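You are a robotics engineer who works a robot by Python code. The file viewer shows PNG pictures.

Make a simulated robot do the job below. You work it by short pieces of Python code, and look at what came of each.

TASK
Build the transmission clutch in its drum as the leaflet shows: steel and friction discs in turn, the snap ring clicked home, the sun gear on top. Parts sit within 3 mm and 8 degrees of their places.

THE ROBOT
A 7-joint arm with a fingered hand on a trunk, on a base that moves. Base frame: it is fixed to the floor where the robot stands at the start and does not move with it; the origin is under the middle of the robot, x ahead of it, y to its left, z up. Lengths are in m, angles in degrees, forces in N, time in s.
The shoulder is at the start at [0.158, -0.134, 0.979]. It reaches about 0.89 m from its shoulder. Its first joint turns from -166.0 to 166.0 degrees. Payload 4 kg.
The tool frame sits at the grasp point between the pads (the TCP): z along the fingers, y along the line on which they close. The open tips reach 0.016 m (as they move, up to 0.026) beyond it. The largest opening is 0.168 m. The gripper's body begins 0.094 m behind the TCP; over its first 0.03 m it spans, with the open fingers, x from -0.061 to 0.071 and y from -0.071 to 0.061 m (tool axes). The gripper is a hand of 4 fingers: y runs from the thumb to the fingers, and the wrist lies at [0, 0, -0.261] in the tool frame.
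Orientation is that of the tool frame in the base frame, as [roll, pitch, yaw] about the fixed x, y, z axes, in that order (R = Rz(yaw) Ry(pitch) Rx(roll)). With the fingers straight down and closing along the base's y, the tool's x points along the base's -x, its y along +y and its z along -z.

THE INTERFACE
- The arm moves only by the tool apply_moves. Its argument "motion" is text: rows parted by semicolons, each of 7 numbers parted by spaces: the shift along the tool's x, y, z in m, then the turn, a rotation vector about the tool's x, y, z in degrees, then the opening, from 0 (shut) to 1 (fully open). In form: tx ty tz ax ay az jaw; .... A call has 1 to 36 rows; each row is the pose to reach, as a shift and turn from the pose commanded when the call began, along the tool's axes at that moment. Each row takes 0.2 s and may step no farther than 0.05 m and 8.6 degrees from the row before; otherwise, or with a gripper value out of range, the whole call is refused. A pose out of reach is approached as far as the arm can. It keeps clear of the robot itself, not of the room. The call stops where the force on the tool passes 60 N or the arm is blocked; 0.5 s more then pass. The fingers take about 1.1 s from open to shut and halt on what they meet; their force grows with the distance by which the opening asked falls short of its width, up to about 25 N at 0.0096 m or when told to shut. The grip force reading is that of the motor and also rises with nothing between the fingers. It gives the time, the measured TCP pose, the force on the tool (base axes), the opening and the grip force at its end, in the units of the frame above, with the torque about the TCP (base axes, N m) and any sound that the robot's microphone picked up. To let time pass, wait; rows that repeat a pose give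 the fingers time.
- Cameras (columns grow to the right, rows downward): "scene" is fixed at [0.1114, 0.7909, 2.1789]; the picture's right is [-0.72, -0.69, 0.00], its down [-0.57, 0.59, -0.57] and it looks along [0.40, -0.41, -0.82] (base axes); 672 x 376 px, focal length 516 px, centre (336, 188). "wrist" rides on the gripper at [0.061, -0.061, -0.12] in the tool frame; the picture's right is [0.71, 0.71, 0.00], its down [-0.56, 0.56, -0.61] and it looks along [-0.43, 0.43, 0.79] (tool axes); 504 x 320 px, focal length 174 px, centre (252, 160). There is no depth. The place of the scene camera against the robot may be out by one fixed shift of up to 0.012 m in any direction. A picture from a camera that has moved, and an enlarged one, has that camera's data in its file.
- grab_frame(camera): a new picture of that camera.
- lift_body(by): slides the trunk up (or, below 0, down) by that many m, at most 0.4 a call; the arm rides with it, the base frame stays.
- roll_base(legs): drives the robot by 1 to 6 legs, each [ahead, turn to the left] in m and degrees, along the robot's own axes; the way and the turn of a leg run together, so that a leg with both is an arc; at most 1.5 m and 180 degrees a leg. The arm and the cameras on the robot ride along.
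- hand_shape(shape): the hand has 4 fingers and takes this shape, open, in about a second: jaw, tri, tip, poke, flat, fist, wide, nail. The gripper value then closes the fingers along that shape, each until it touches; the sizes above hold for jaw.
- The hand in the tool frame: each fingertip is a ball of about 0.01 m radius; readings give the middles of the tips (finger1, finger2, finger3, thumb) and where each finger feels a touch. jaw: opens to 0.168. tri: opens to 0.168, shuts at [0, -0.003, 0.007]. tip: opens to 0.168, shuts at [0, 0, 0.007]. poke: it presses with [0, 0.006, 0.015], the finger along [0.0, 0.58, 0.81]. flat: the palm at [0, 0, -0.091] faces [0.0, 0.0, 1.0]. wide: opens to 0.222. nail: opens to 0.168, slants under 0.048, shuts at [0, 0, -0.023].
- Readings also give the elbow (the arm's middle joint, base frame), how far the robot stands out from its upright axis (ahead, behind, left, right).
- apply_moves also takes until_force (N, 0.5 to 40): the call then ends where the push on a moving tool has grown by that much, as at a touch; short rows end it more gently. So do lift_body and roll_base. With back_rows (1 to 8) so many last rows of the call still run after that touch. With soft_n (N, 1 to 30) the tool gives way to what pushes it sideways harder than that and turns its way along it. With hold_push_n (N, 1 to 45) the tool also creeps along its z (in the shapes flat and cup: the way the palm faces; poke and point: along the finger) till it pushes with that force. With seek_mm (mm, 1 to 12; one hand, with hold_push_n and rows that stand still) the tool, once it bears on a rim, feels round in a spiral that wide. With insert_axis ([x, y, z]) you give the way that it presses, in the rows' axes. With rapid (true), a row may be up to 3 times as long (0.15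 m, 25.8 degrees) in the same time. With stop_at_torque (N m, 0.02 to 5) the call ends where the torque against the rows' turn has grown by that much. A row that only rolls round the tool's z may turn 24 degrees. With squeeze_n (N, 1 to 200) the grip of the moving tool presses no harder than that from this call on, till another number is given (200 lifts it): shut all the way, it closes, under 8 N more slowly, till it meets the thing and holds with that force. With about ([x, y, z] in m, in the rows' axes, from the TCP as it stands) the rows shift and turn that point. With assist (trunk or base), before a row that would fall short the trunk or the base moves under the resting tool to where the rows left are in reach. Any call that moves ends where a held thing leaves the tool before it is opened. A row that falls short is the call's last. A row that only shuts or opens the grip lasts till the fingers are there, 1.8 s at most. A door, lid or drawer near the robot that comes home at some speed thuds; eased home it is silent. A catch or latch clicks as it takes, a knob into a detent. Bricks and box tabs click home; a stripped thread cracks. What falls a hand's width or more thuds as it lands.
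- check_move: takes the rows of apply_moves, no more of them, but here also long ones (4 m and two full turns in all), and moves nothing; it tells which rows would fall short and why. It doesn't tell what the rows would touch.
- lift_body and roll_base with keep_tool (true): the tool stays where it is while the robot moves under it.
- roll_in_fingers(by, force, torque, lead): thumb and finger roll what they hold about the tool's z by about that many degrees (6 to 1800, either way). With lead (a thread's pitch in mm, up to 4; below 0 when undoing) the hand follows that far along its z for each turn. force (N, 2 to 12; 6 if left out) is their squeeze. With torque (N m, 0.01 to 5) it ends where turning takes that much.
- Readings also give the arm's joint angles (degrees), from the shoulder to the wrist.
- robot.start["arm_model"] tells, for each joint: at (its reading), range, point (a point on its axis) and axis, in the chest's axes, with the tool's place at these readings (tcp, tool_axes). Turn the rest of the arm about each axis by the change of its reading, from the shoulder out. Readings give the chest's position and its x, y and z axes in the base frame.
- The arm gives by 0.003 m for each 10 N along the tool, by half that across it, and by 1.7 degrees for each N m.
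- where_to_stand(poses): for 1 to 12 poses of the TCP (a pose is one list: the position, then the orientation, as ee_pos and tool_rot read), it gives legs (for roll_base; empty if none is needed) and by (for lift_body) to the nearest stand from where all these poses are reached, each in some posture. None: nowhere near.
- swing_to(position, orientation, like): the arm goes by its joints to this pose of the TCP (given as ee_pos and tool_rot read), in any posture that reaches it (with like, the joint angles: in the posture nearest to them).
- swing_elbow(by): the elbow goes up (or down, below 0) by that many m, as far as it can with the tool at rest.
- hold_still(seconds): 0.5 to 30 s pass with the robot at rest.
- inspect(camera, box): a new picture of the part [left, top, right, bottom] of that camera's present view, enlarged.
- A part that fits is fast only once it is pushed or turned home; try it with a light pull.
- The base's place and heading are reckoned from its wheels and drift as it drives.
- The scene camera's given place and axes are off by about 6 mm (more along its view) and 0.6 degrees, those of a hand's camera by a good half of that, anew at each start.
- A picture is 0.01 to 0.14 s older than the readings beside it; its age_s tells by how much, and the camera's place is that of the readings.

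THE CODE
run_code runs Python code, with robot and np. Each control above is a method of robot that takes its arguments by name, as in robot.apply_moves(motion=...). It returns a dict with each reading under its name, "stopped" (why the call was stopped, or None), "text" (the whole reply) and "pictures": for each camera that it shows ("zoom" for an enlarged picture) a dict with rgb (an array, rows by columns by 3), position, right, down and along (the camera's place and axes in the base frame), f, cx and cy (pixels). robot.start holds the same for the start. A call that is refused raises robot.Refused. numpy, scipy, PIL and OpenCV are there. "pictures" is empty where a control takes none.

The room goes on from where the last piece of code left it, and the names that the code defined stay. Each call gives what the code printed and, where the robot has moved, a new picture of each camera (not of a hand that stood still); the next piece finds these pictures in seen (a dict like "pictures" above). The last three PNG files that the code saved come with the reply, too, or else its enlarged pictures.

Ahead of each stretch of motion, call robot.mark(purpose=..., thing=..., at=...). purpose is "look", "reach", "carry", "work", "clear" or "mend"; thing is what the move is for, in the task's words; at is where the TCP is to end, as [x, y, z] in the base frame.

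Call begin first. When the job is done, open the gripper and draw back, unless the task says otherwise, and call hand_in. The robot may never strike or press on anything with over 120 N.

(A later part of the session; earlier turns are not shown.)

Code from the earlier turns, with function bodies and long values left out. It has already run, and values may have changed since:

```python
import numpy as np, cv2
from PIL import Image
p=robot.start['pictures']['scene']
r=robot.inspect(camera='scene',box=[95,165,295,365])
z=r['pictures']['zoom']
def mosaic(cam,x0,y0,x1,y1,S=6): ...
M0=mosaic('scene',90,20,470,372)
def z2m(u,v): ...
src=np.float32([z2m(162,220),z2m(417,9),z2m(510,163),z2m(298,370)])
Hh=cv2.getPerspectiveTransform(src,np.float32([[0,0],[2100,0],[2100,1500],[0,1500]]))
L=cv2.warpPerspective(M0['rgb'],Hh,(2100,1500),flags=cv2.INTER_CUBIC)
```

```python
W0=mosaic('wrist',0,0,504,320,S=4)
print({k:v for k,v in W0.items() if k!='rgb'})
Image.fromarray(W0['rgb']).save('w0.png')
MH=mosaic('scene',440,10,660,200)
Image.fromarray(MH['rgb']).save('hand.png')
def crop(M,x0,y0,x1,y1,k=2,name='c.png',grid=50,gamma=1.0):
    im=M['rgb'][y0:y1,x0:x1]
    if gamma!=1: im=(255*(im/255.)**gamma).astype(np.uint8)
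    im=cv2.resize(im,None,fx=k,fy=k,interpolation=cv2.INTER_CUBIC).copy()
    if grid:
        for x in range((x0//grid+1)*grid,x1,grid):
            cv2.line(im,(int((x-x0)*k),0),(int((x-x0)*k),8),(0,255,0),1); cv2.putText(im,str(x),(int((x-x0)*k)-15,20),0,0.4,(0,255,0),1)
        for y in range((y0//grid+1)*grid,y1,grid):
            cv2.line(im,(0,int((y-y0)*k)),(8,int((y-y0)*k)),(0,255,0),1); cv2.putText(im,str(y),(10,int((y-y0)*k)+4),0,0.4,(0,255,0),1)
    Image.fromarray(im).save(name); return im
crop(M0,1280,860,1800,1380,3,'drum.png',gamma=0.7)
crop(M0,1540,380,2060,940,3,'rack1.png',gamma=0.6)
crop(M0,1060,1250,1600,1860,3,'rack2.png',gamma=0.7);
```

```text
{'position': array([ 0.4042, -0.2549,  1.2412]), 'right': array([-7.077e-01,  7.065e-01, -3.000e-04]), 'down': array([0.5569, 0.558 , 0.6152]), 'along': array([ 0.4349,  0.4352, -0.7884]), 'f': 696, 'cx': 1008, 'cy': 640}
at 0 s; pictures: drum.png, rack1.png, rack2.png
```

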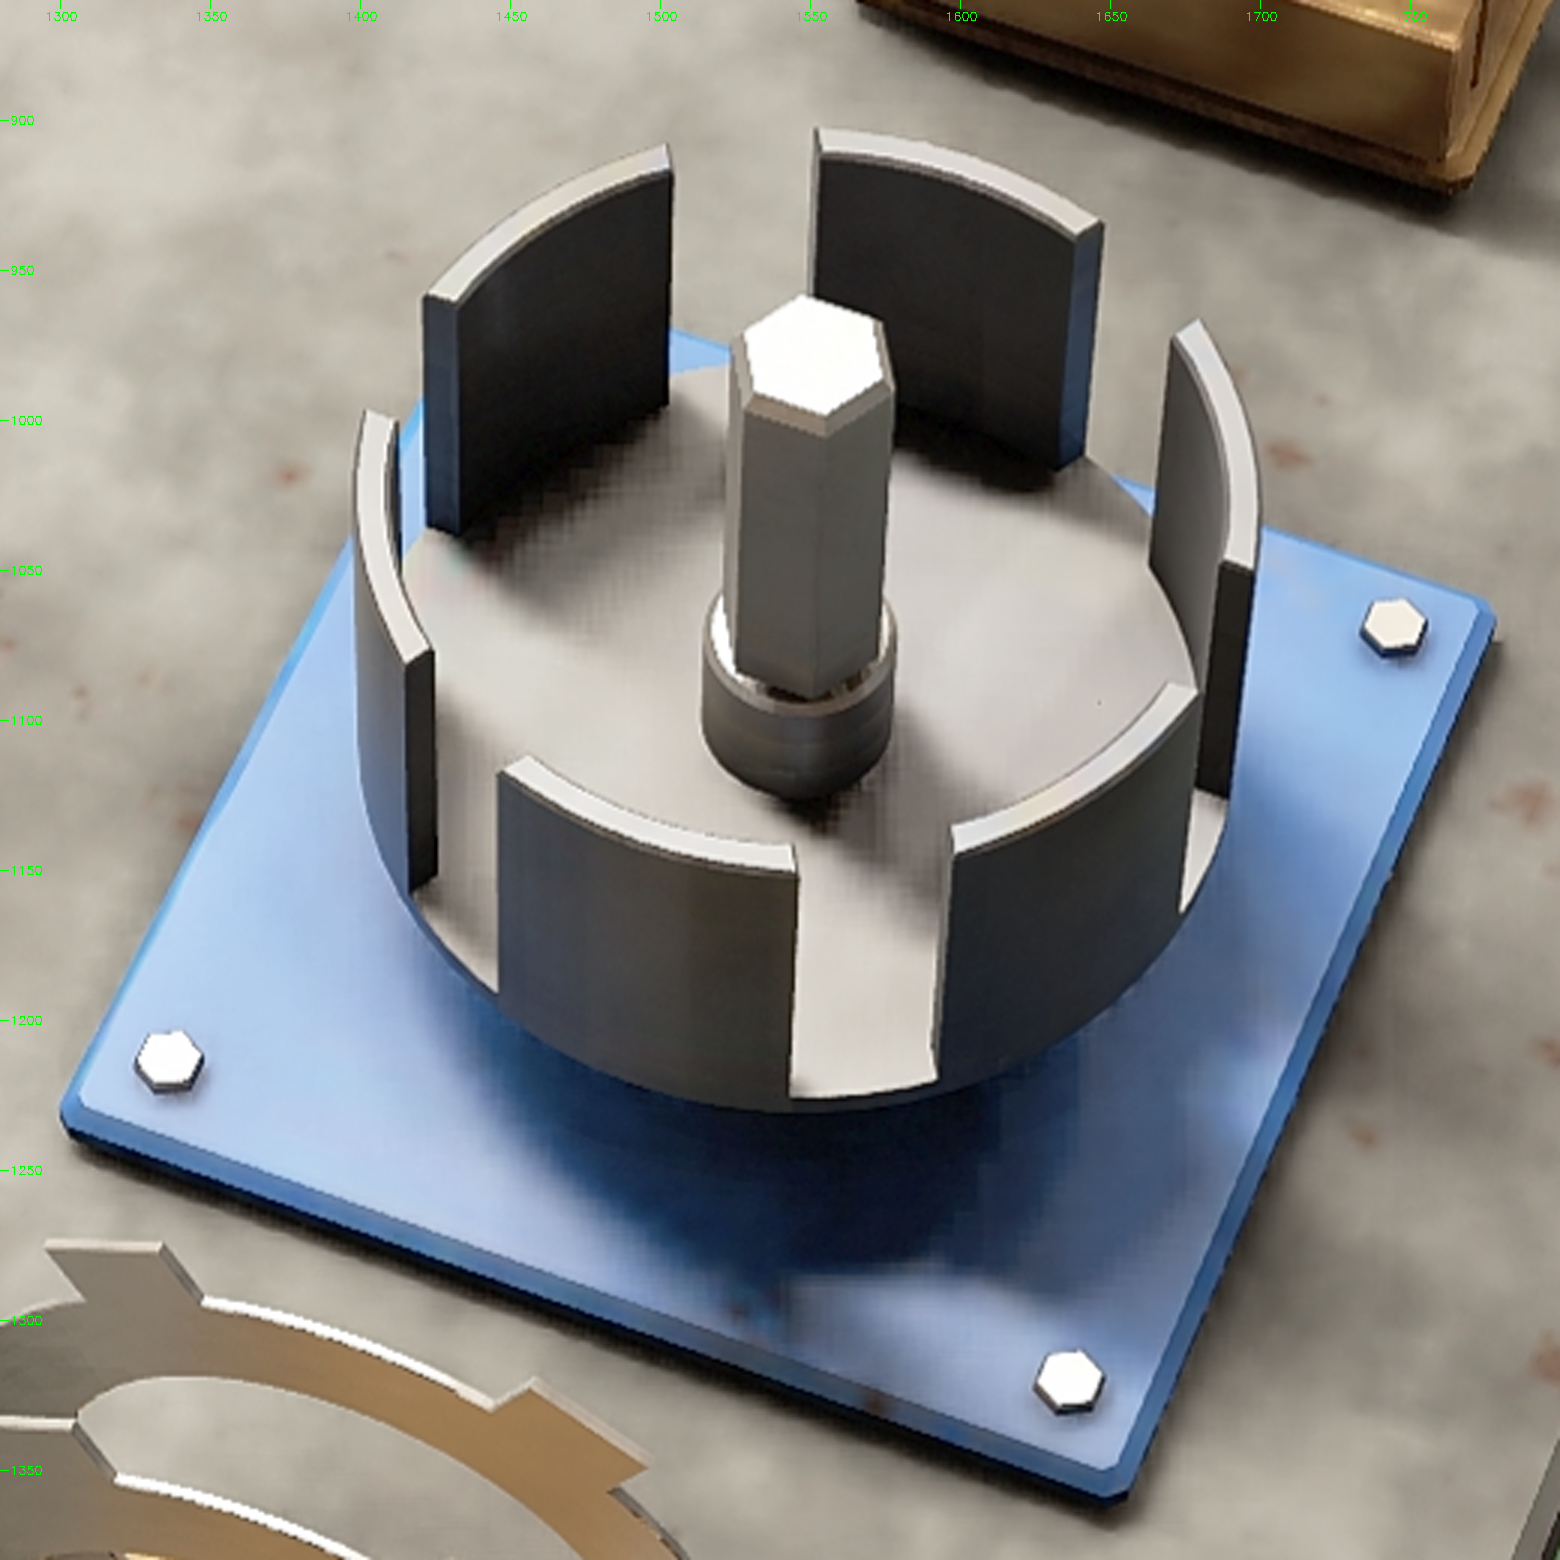

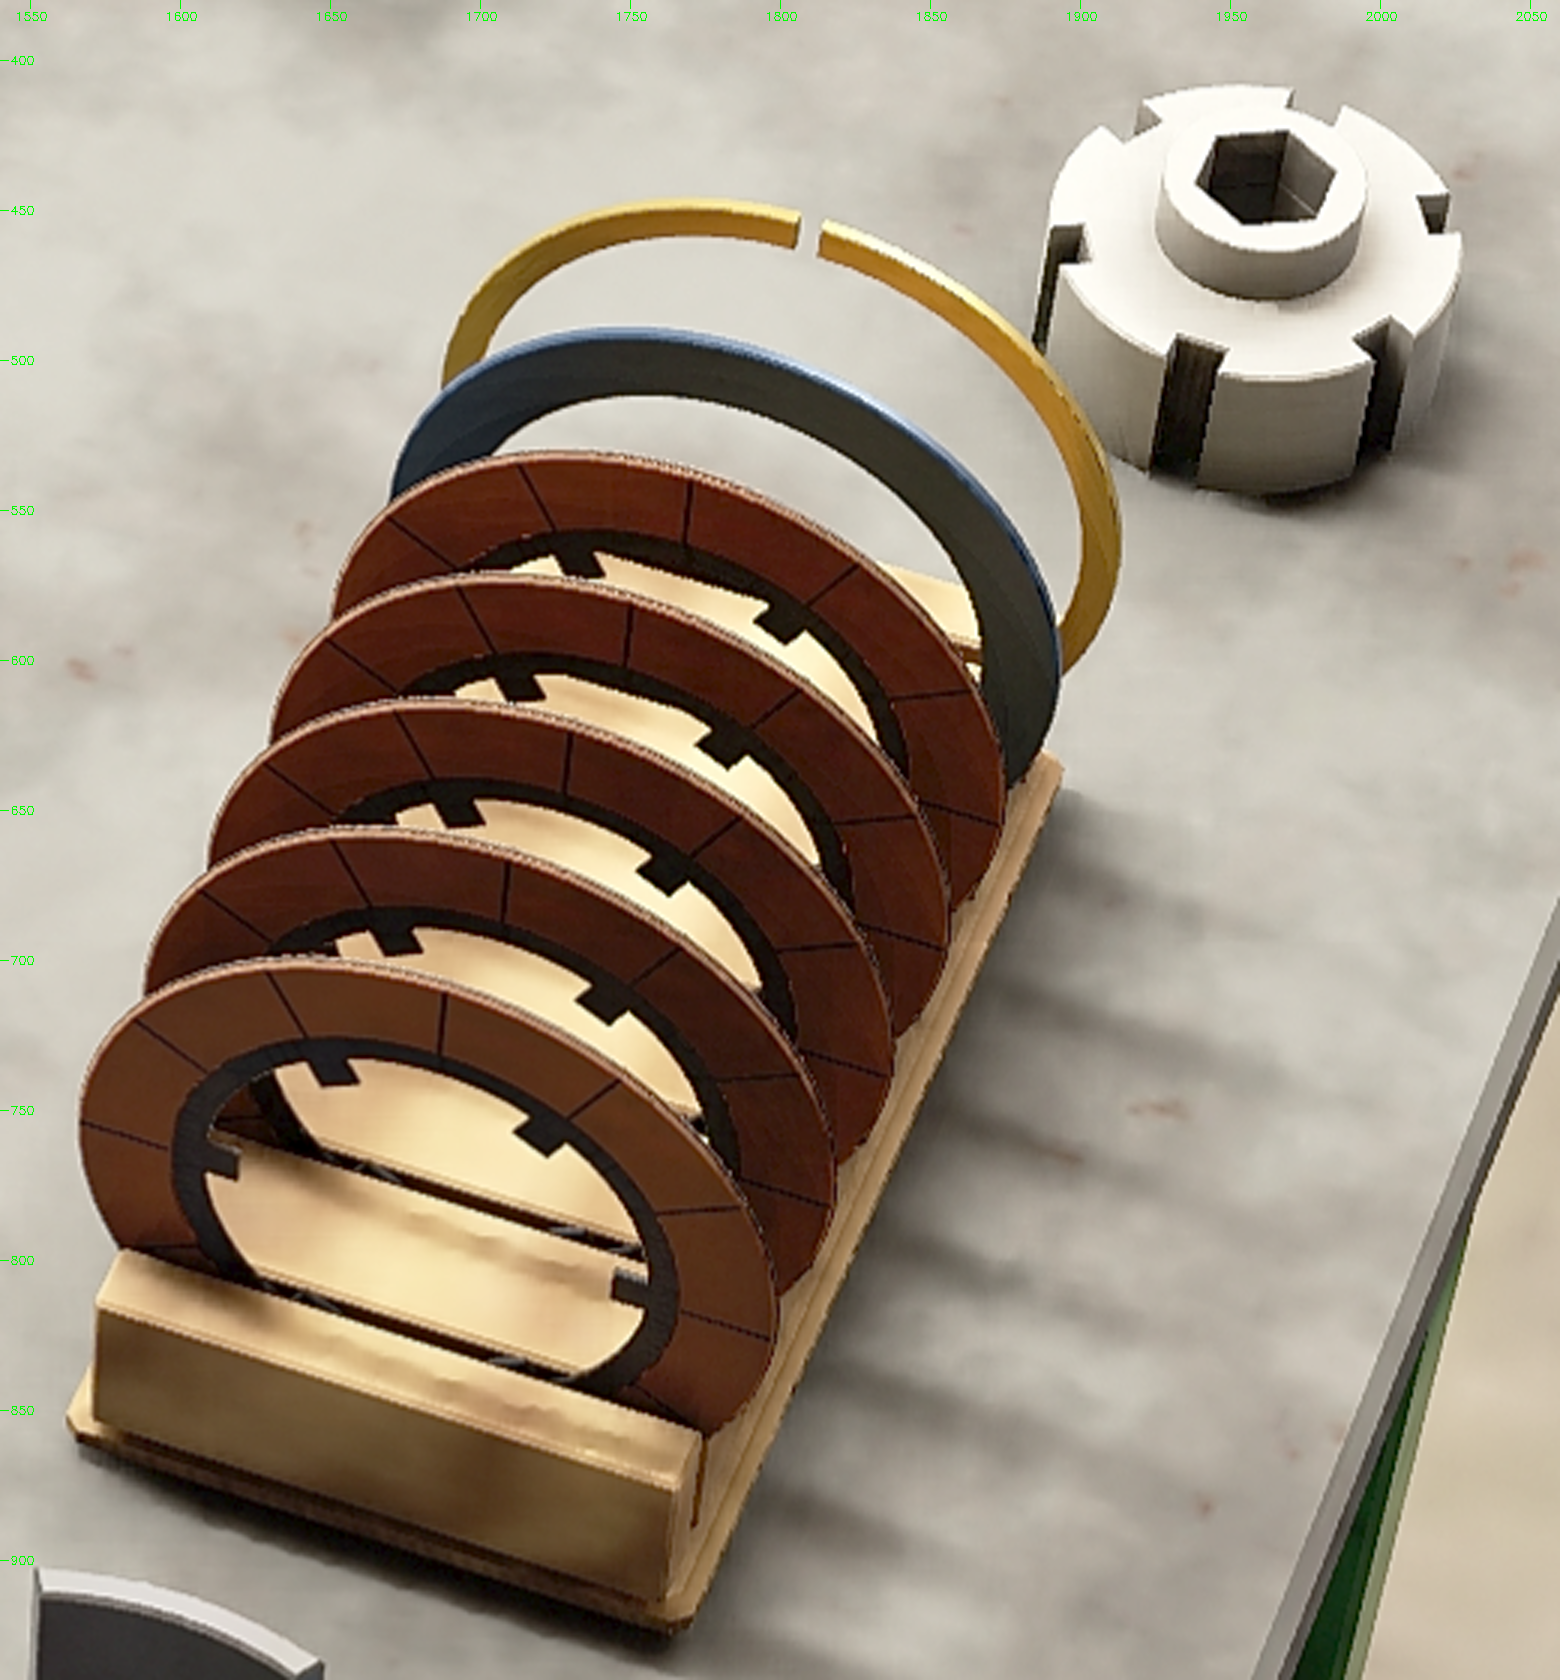

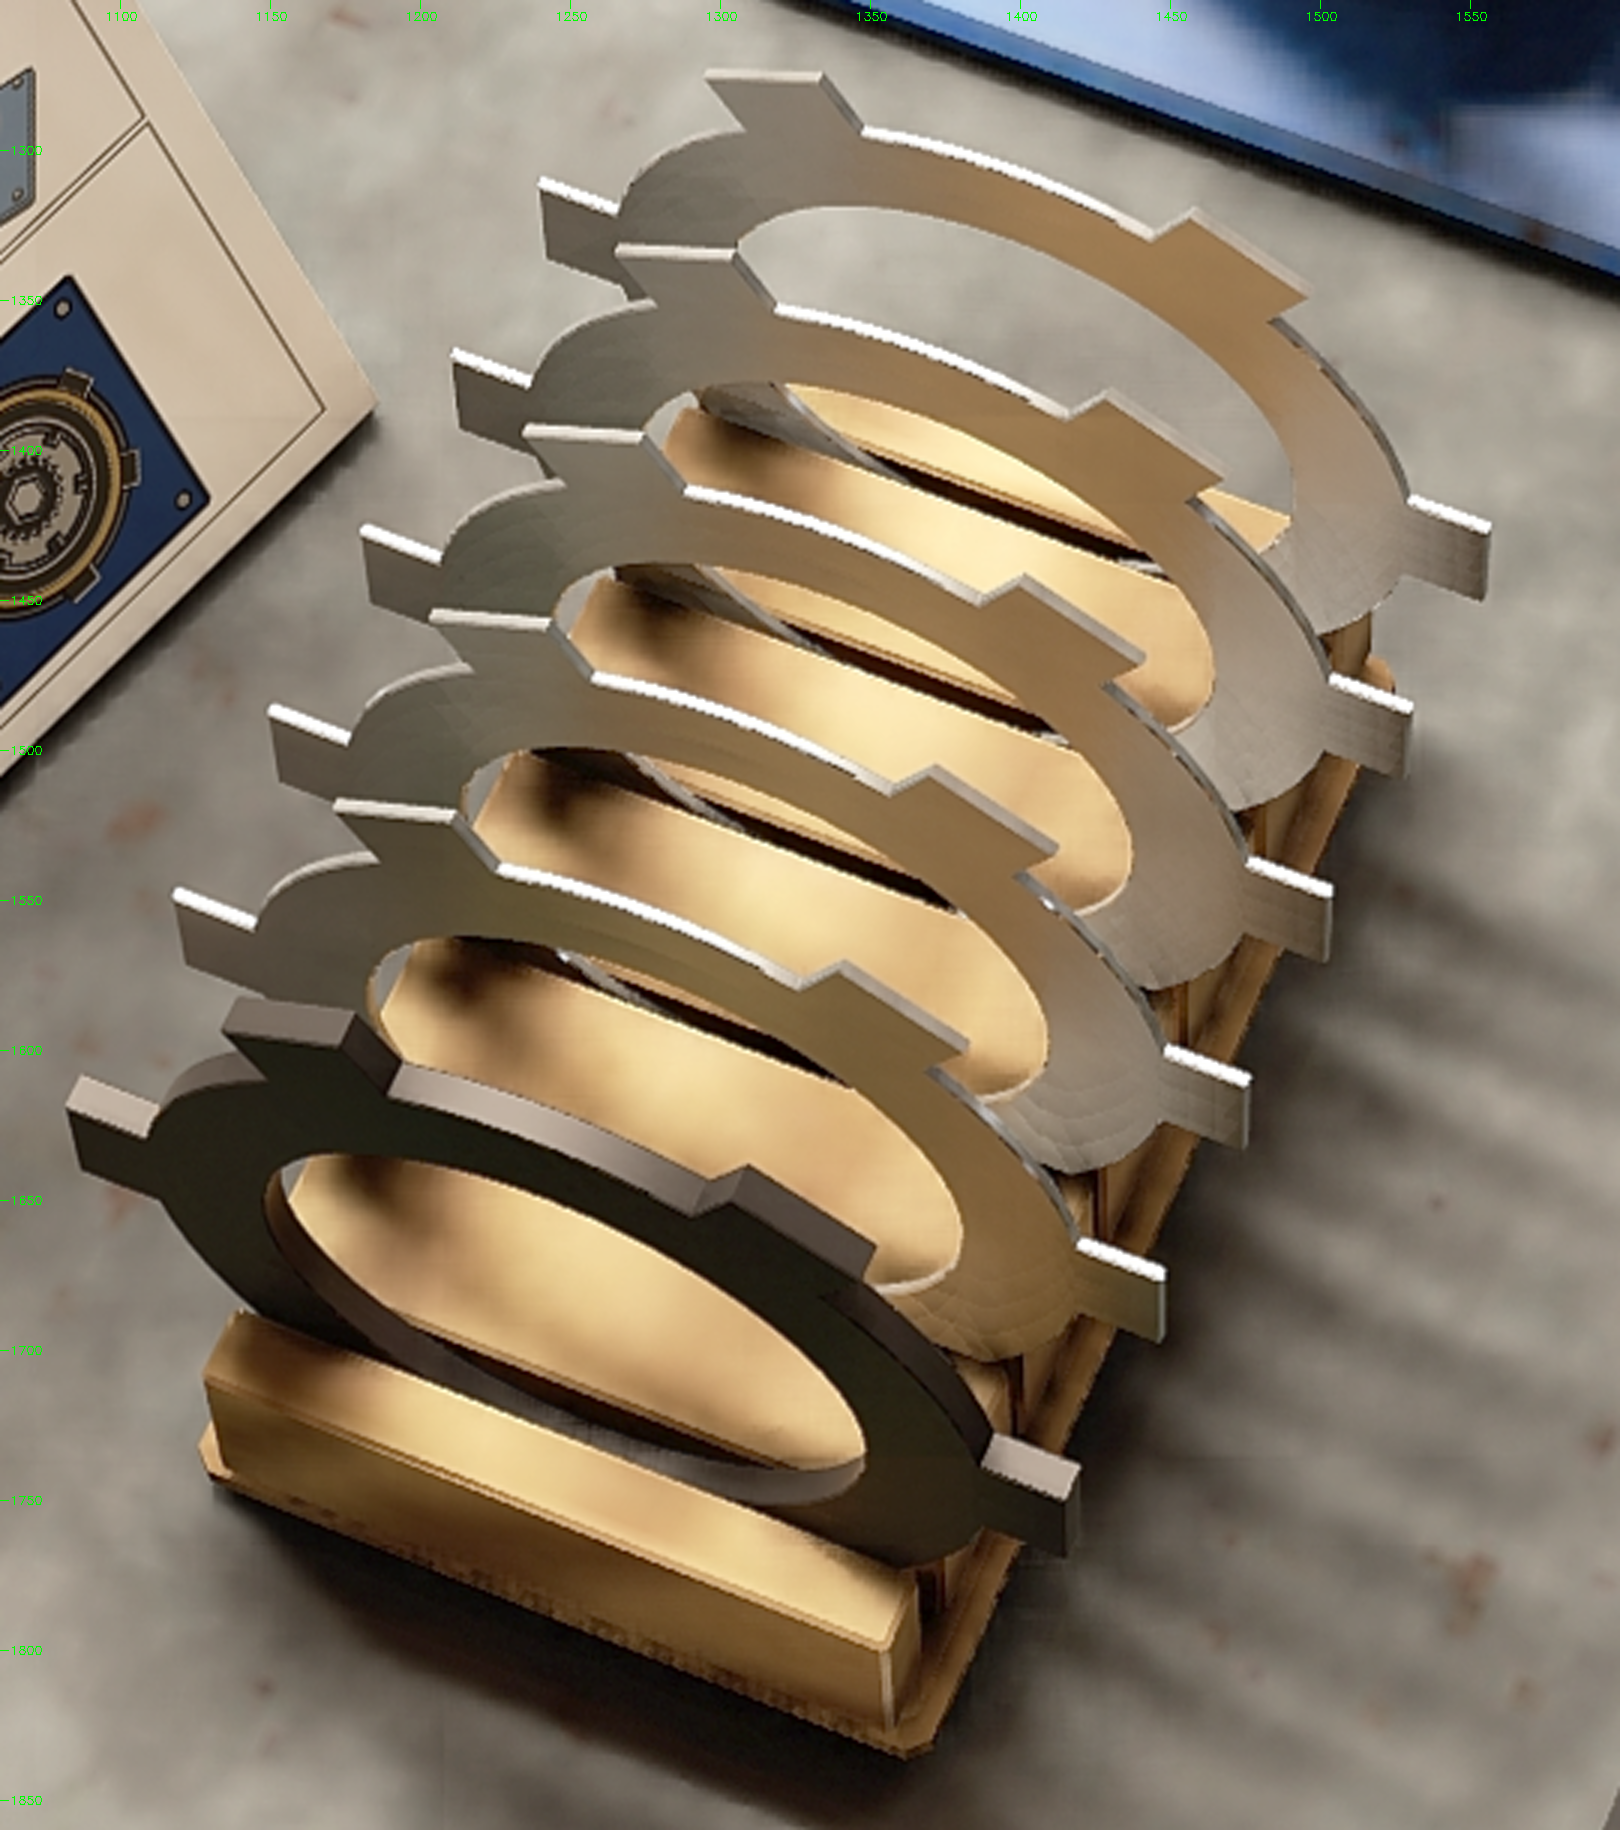

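View /workdir/runs/start0/w0.png

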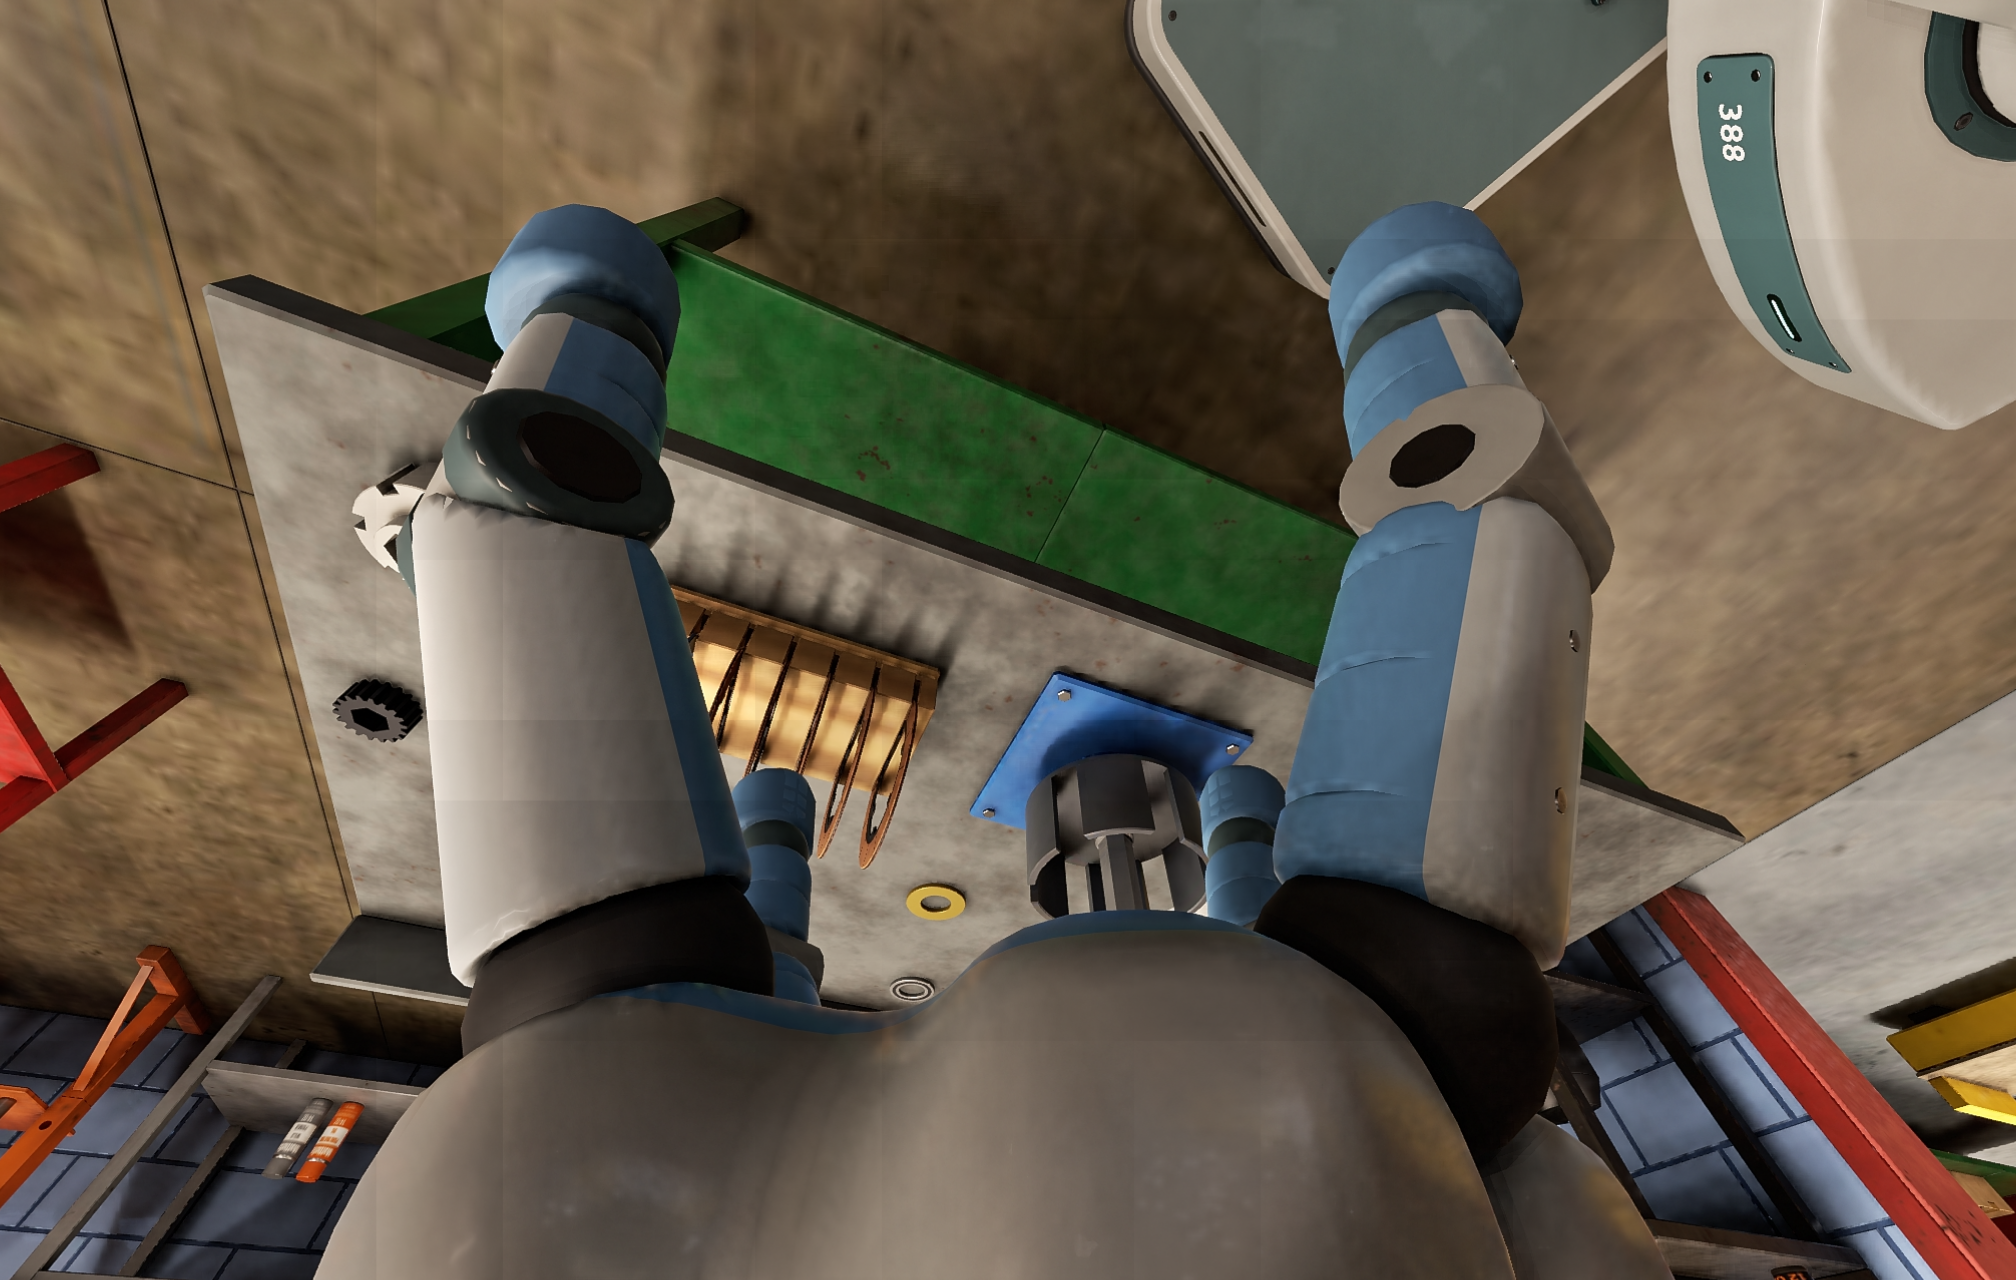

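View /workdir/runs/start0/hand.png

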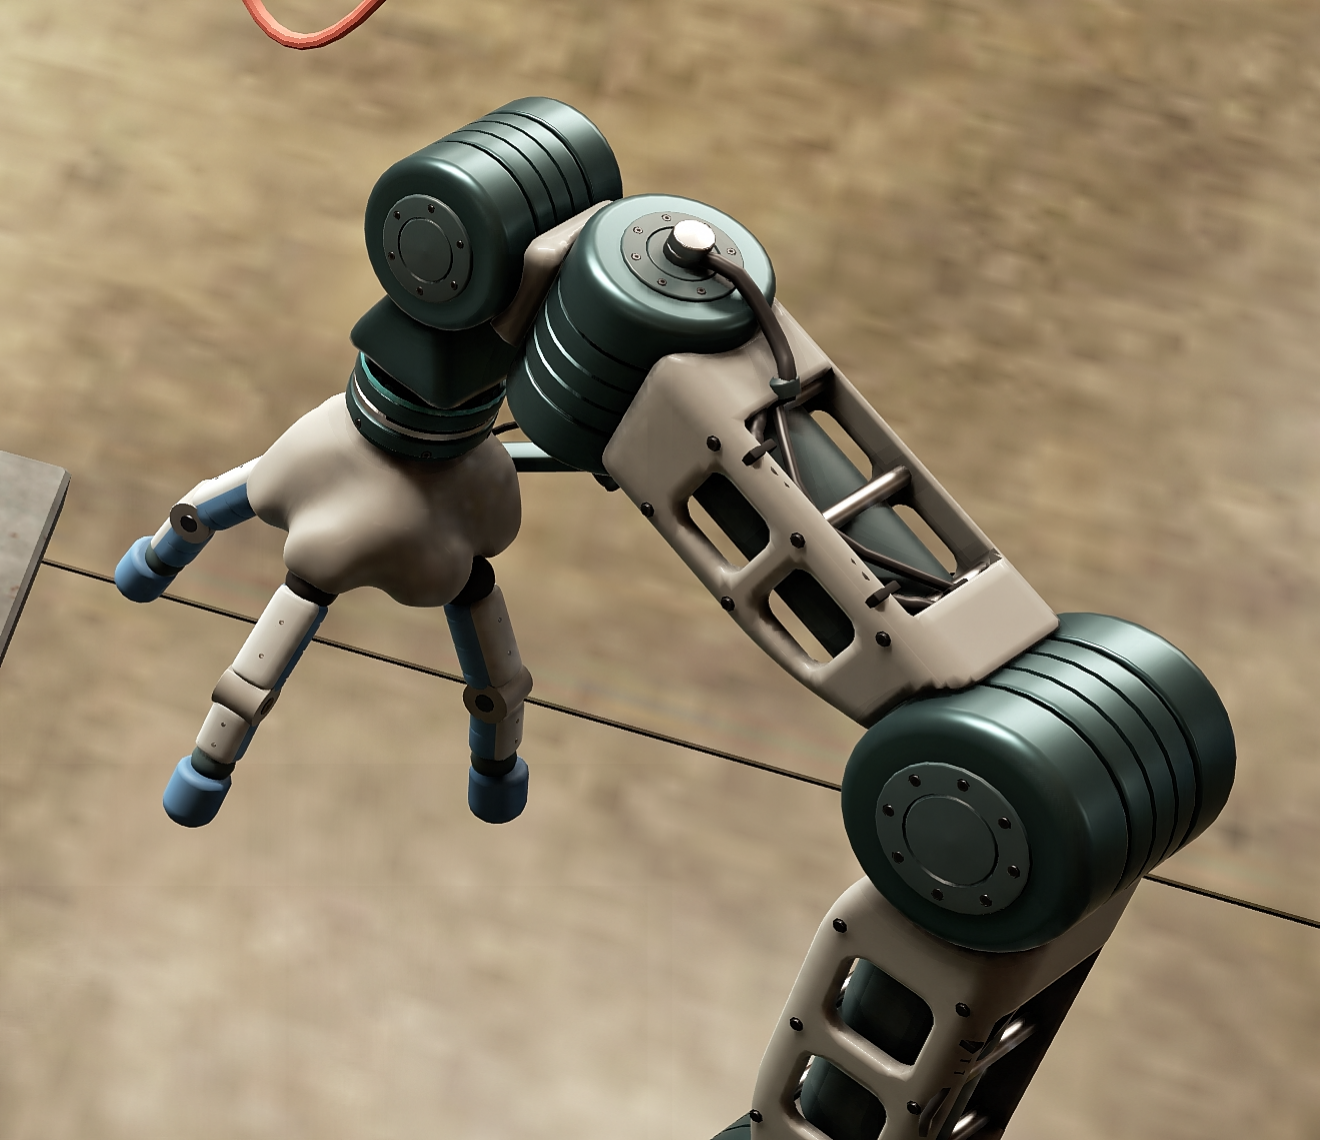

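View /workdir/runs/start0/drum.png

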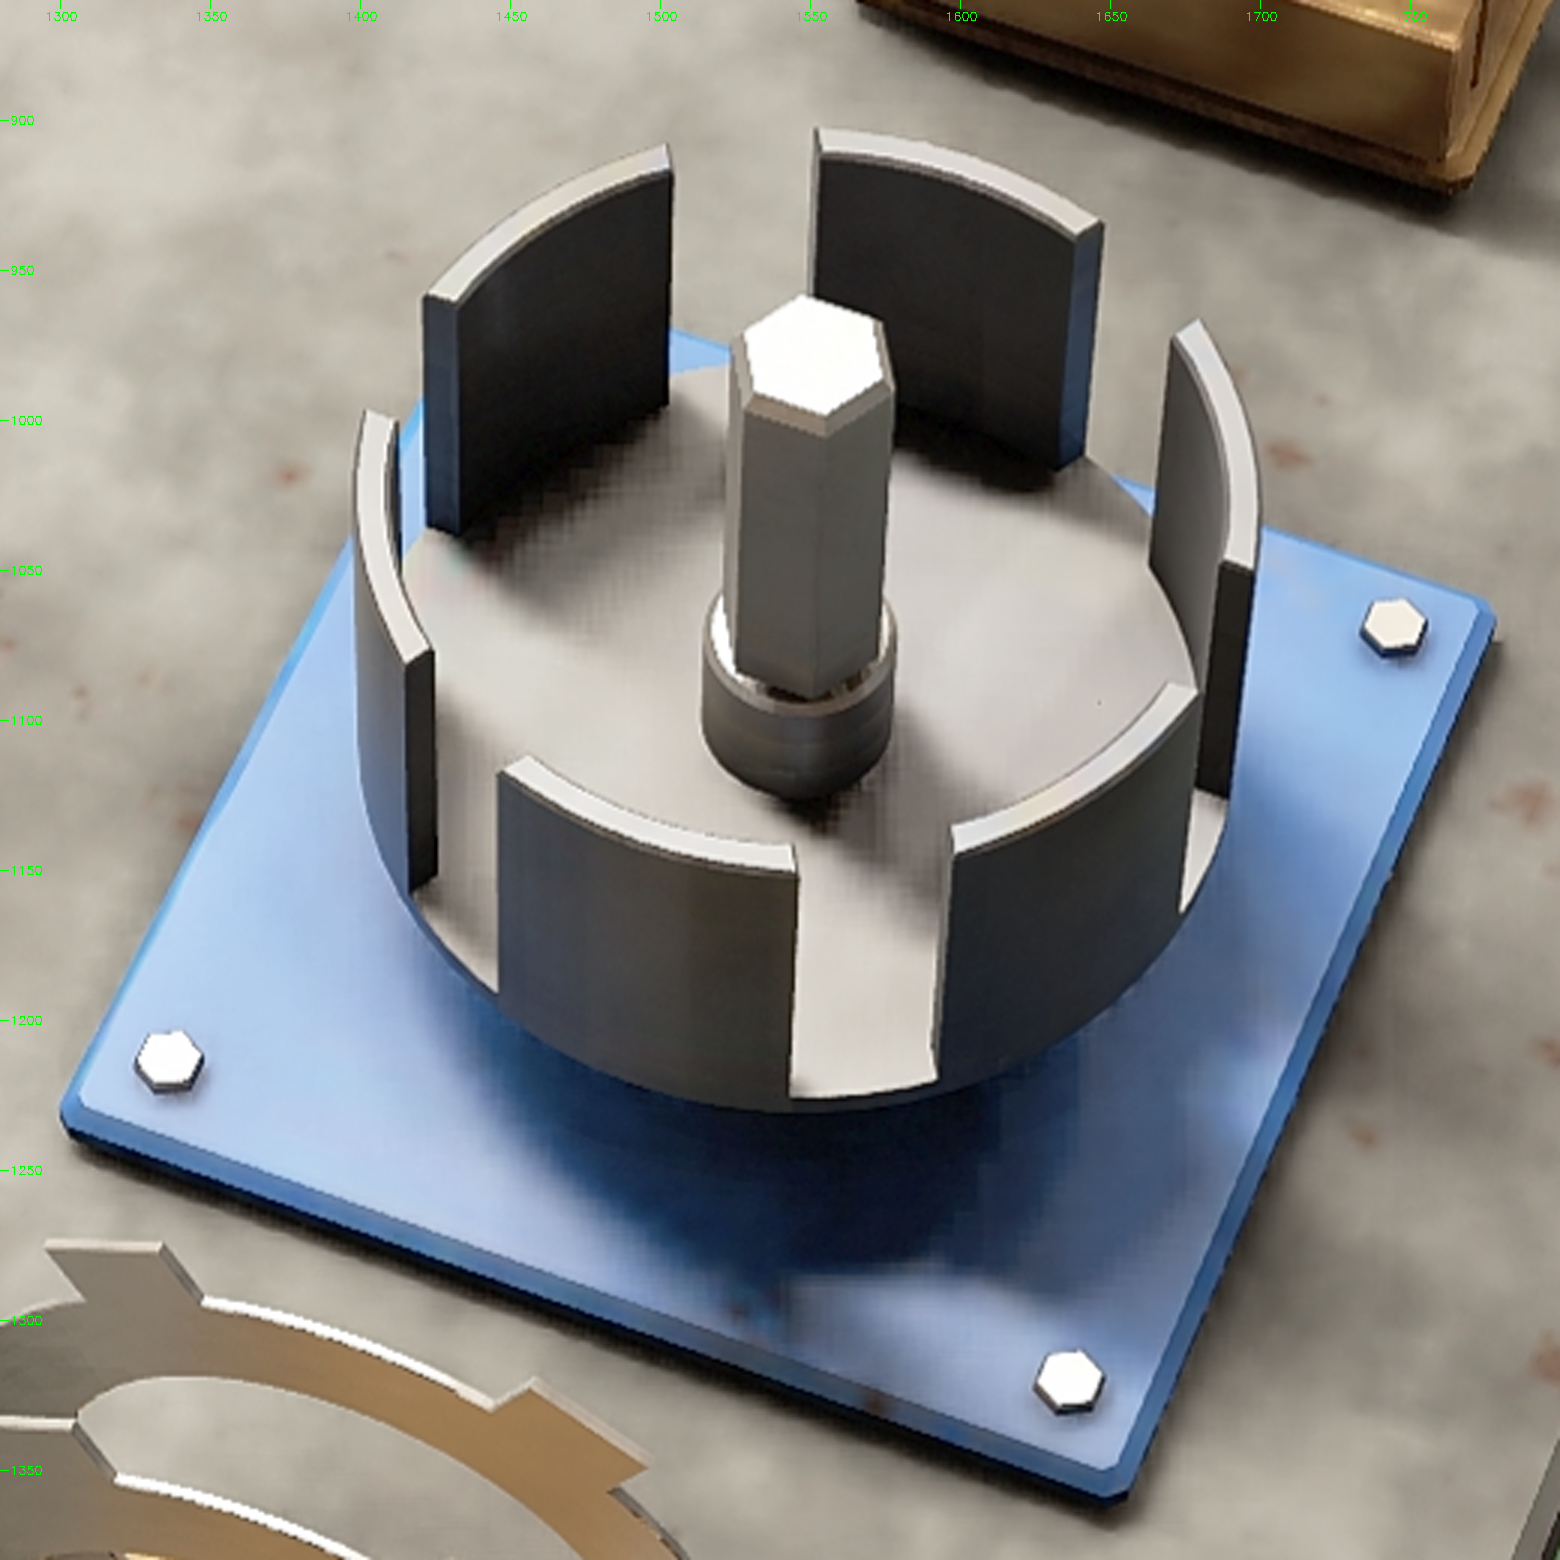

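View /workdir/runs/start0/rack1.png

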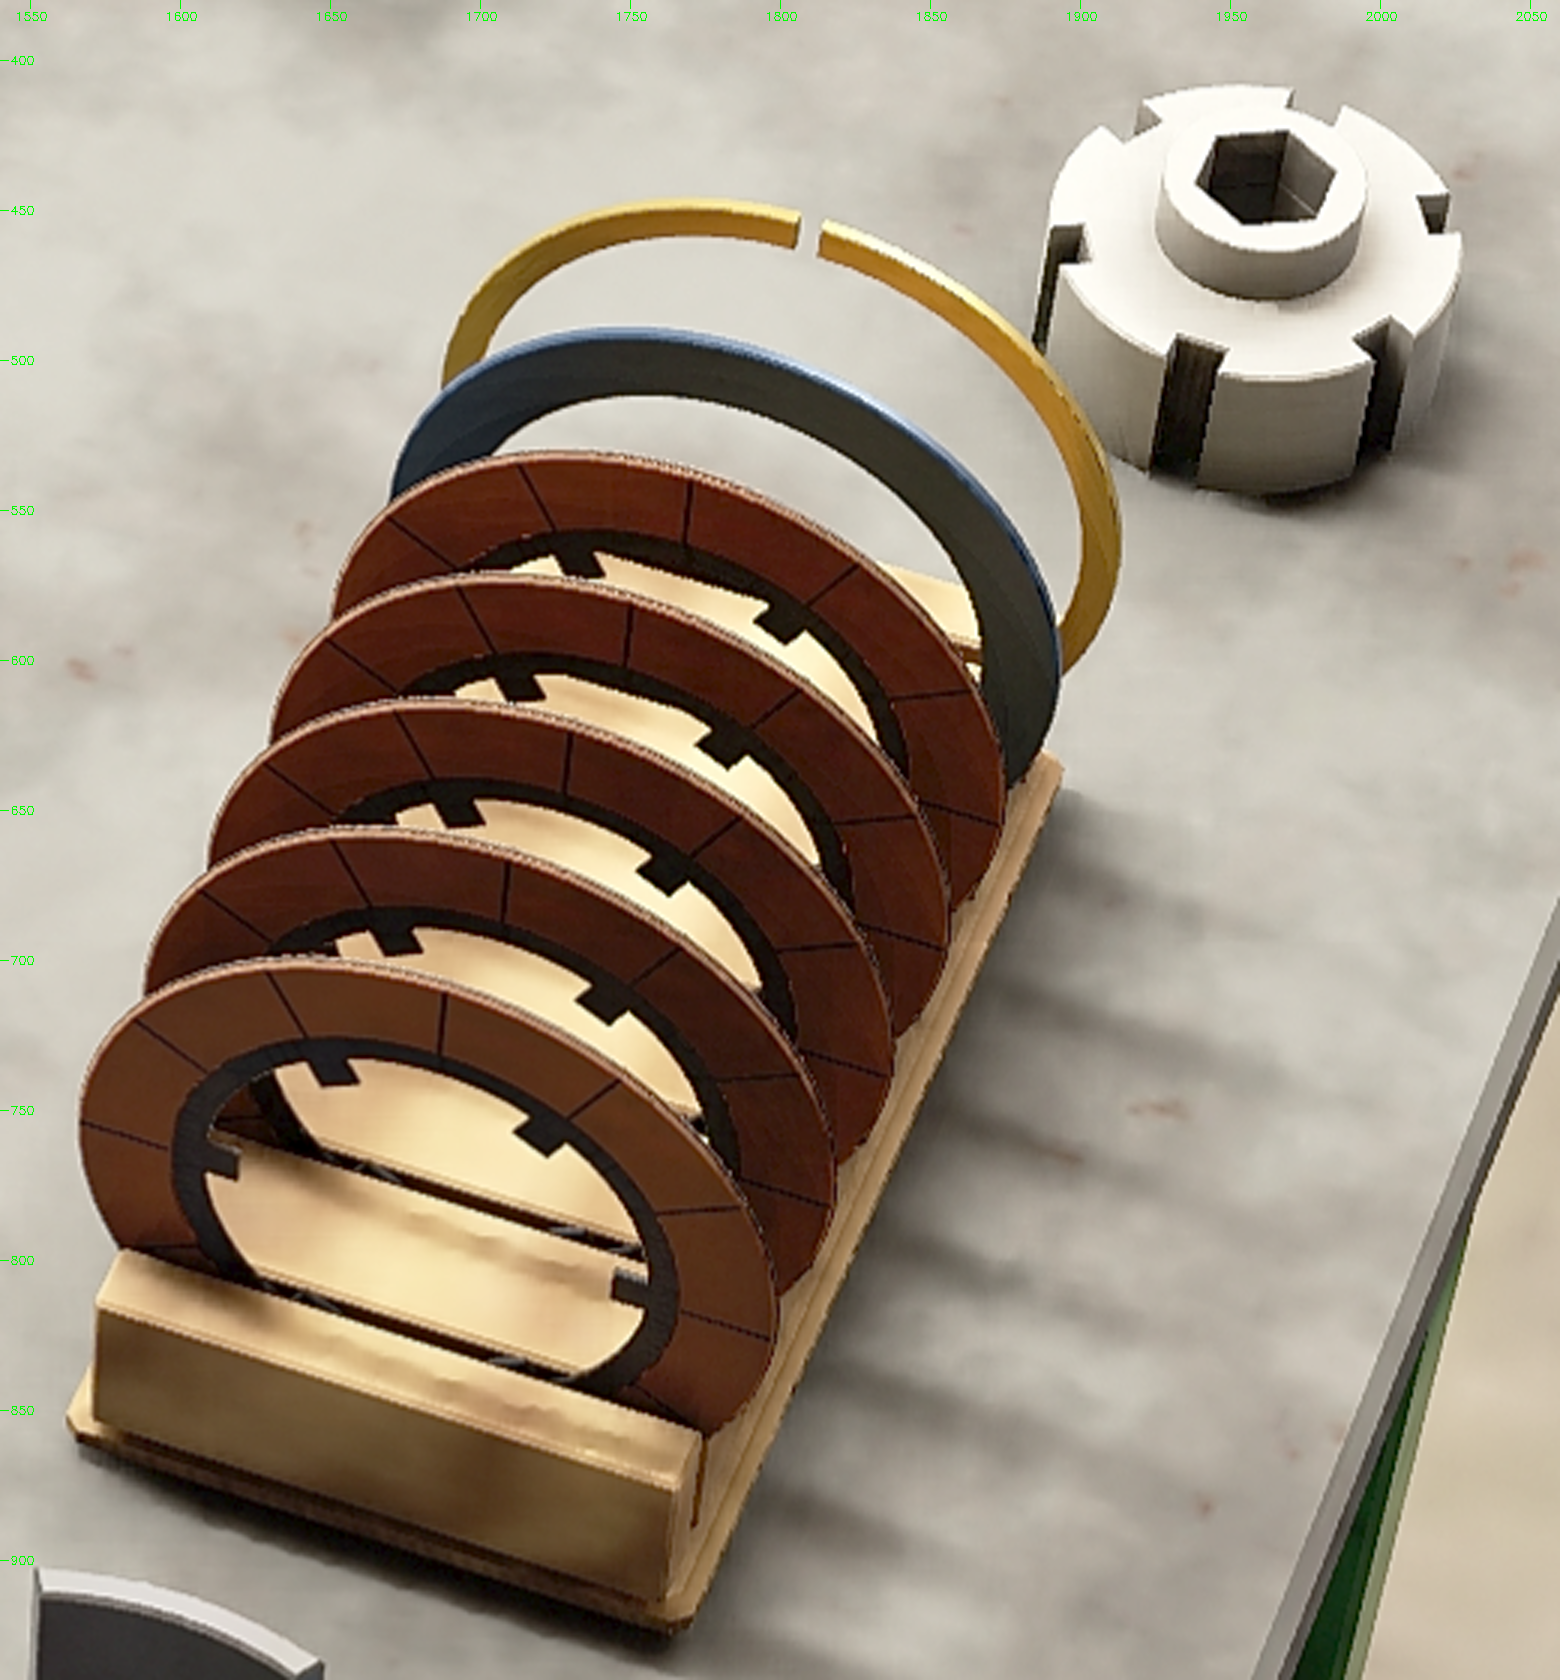

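View /workdir/runs/start0/rack2.png

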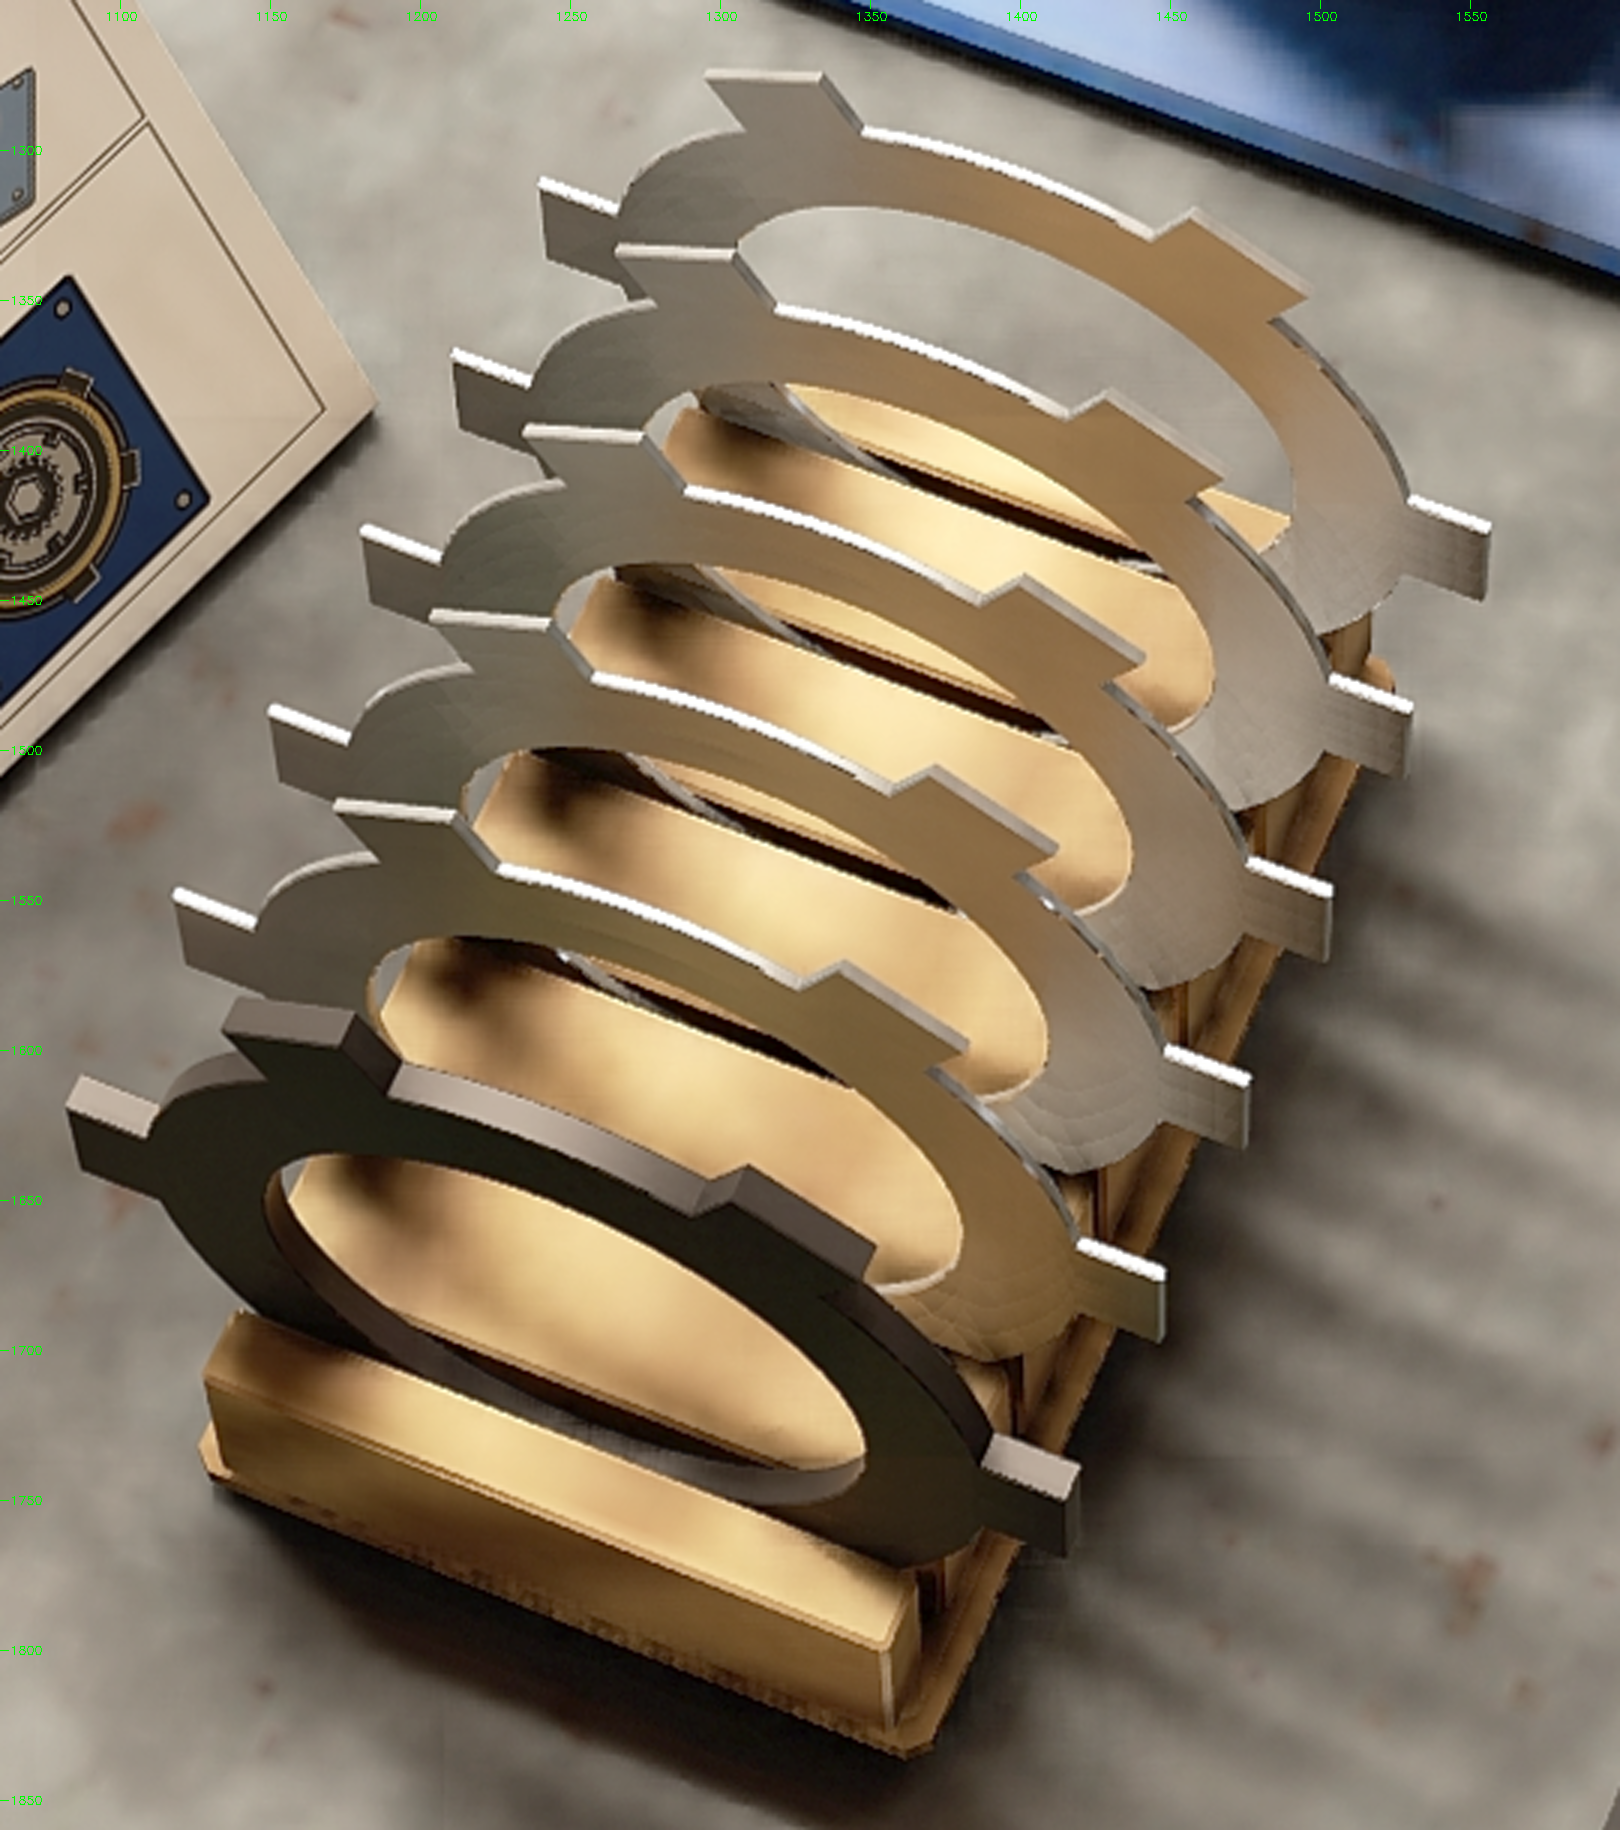

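```python
from scipy.spatial.transform import Rotation as Rot
from scipy.optimize import least_squares
np.set_printoptions(precision=4,suppress=True,linewidth=160)
def ray(C,u,v):
    d=C['along']+C['right']*(u-C['cx'])/C['f']+C['down']*(v-C['cy'])/C['f']; return d/np.linalg.norm(d)
def proj(C,P):
    P=np.asarray(P,float)-C['position']; z=P@C['along']
    return np.stack([C['cx']+C['f']*(P@C['right'])/z,C['cy']+C['f']*(P@C['down'])/z],-1)
def onz(C,u,v,z):
    d=ray(C,u,v); return C['position']+d*(z-C['position'][2])/d[2]
def tri(obs):
    A=np.zeros((3,3));b=np.zeros(3)
    for C,u,v in obs:
        d=ray(C,u,v);Q=np.eye(3)-np.outer(d,d);A+=Q;b+=Q@C['position']
    P=np.linalg.solve(A,b)
    return P,[round(float(np.linalg.norm(np.cross(P-C['position'],ray(C,u,v)))),4) for C,u,v in obs]
k=2280/1995
for n,a,b in [('bolt1',(1744.7,1068),(1064,694)),('bolt2',(1636.3,1319.7),(1232,748)),('yel',(1012*k,782*k),(936,902)),('bear',(702*k,732*k),(912,989)),('gear',(1450*k,274*k),(371,720)),('corner',(1896*k,359*k),(204,289))]:
    print(n,tri([(M0,*a),(W0,*b)]))
```

```text
bolt1 (array([0.6377, 0.0408, 0.8323]), [0.0008, 0.0008])
bolt2 (array([0.5789, 0.1902, 0.8296]), [0.0003, 0.0003])
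yel (array([0.9463, 0.1745, 0.8242]), [0.003, 0.003])
bear (array([1.117 , 0.2842, 0.8236]), [0.0036, 0.0036])
gear (array([ 1.0429, -0.3387,  0.8451]), [0.0036, 0.0036])
corner (array([ 0.7707, -0.5052,  0.8303]), [0.0027, 0.0027])
at 0 s; pictures: none, as the robot has not moved
```

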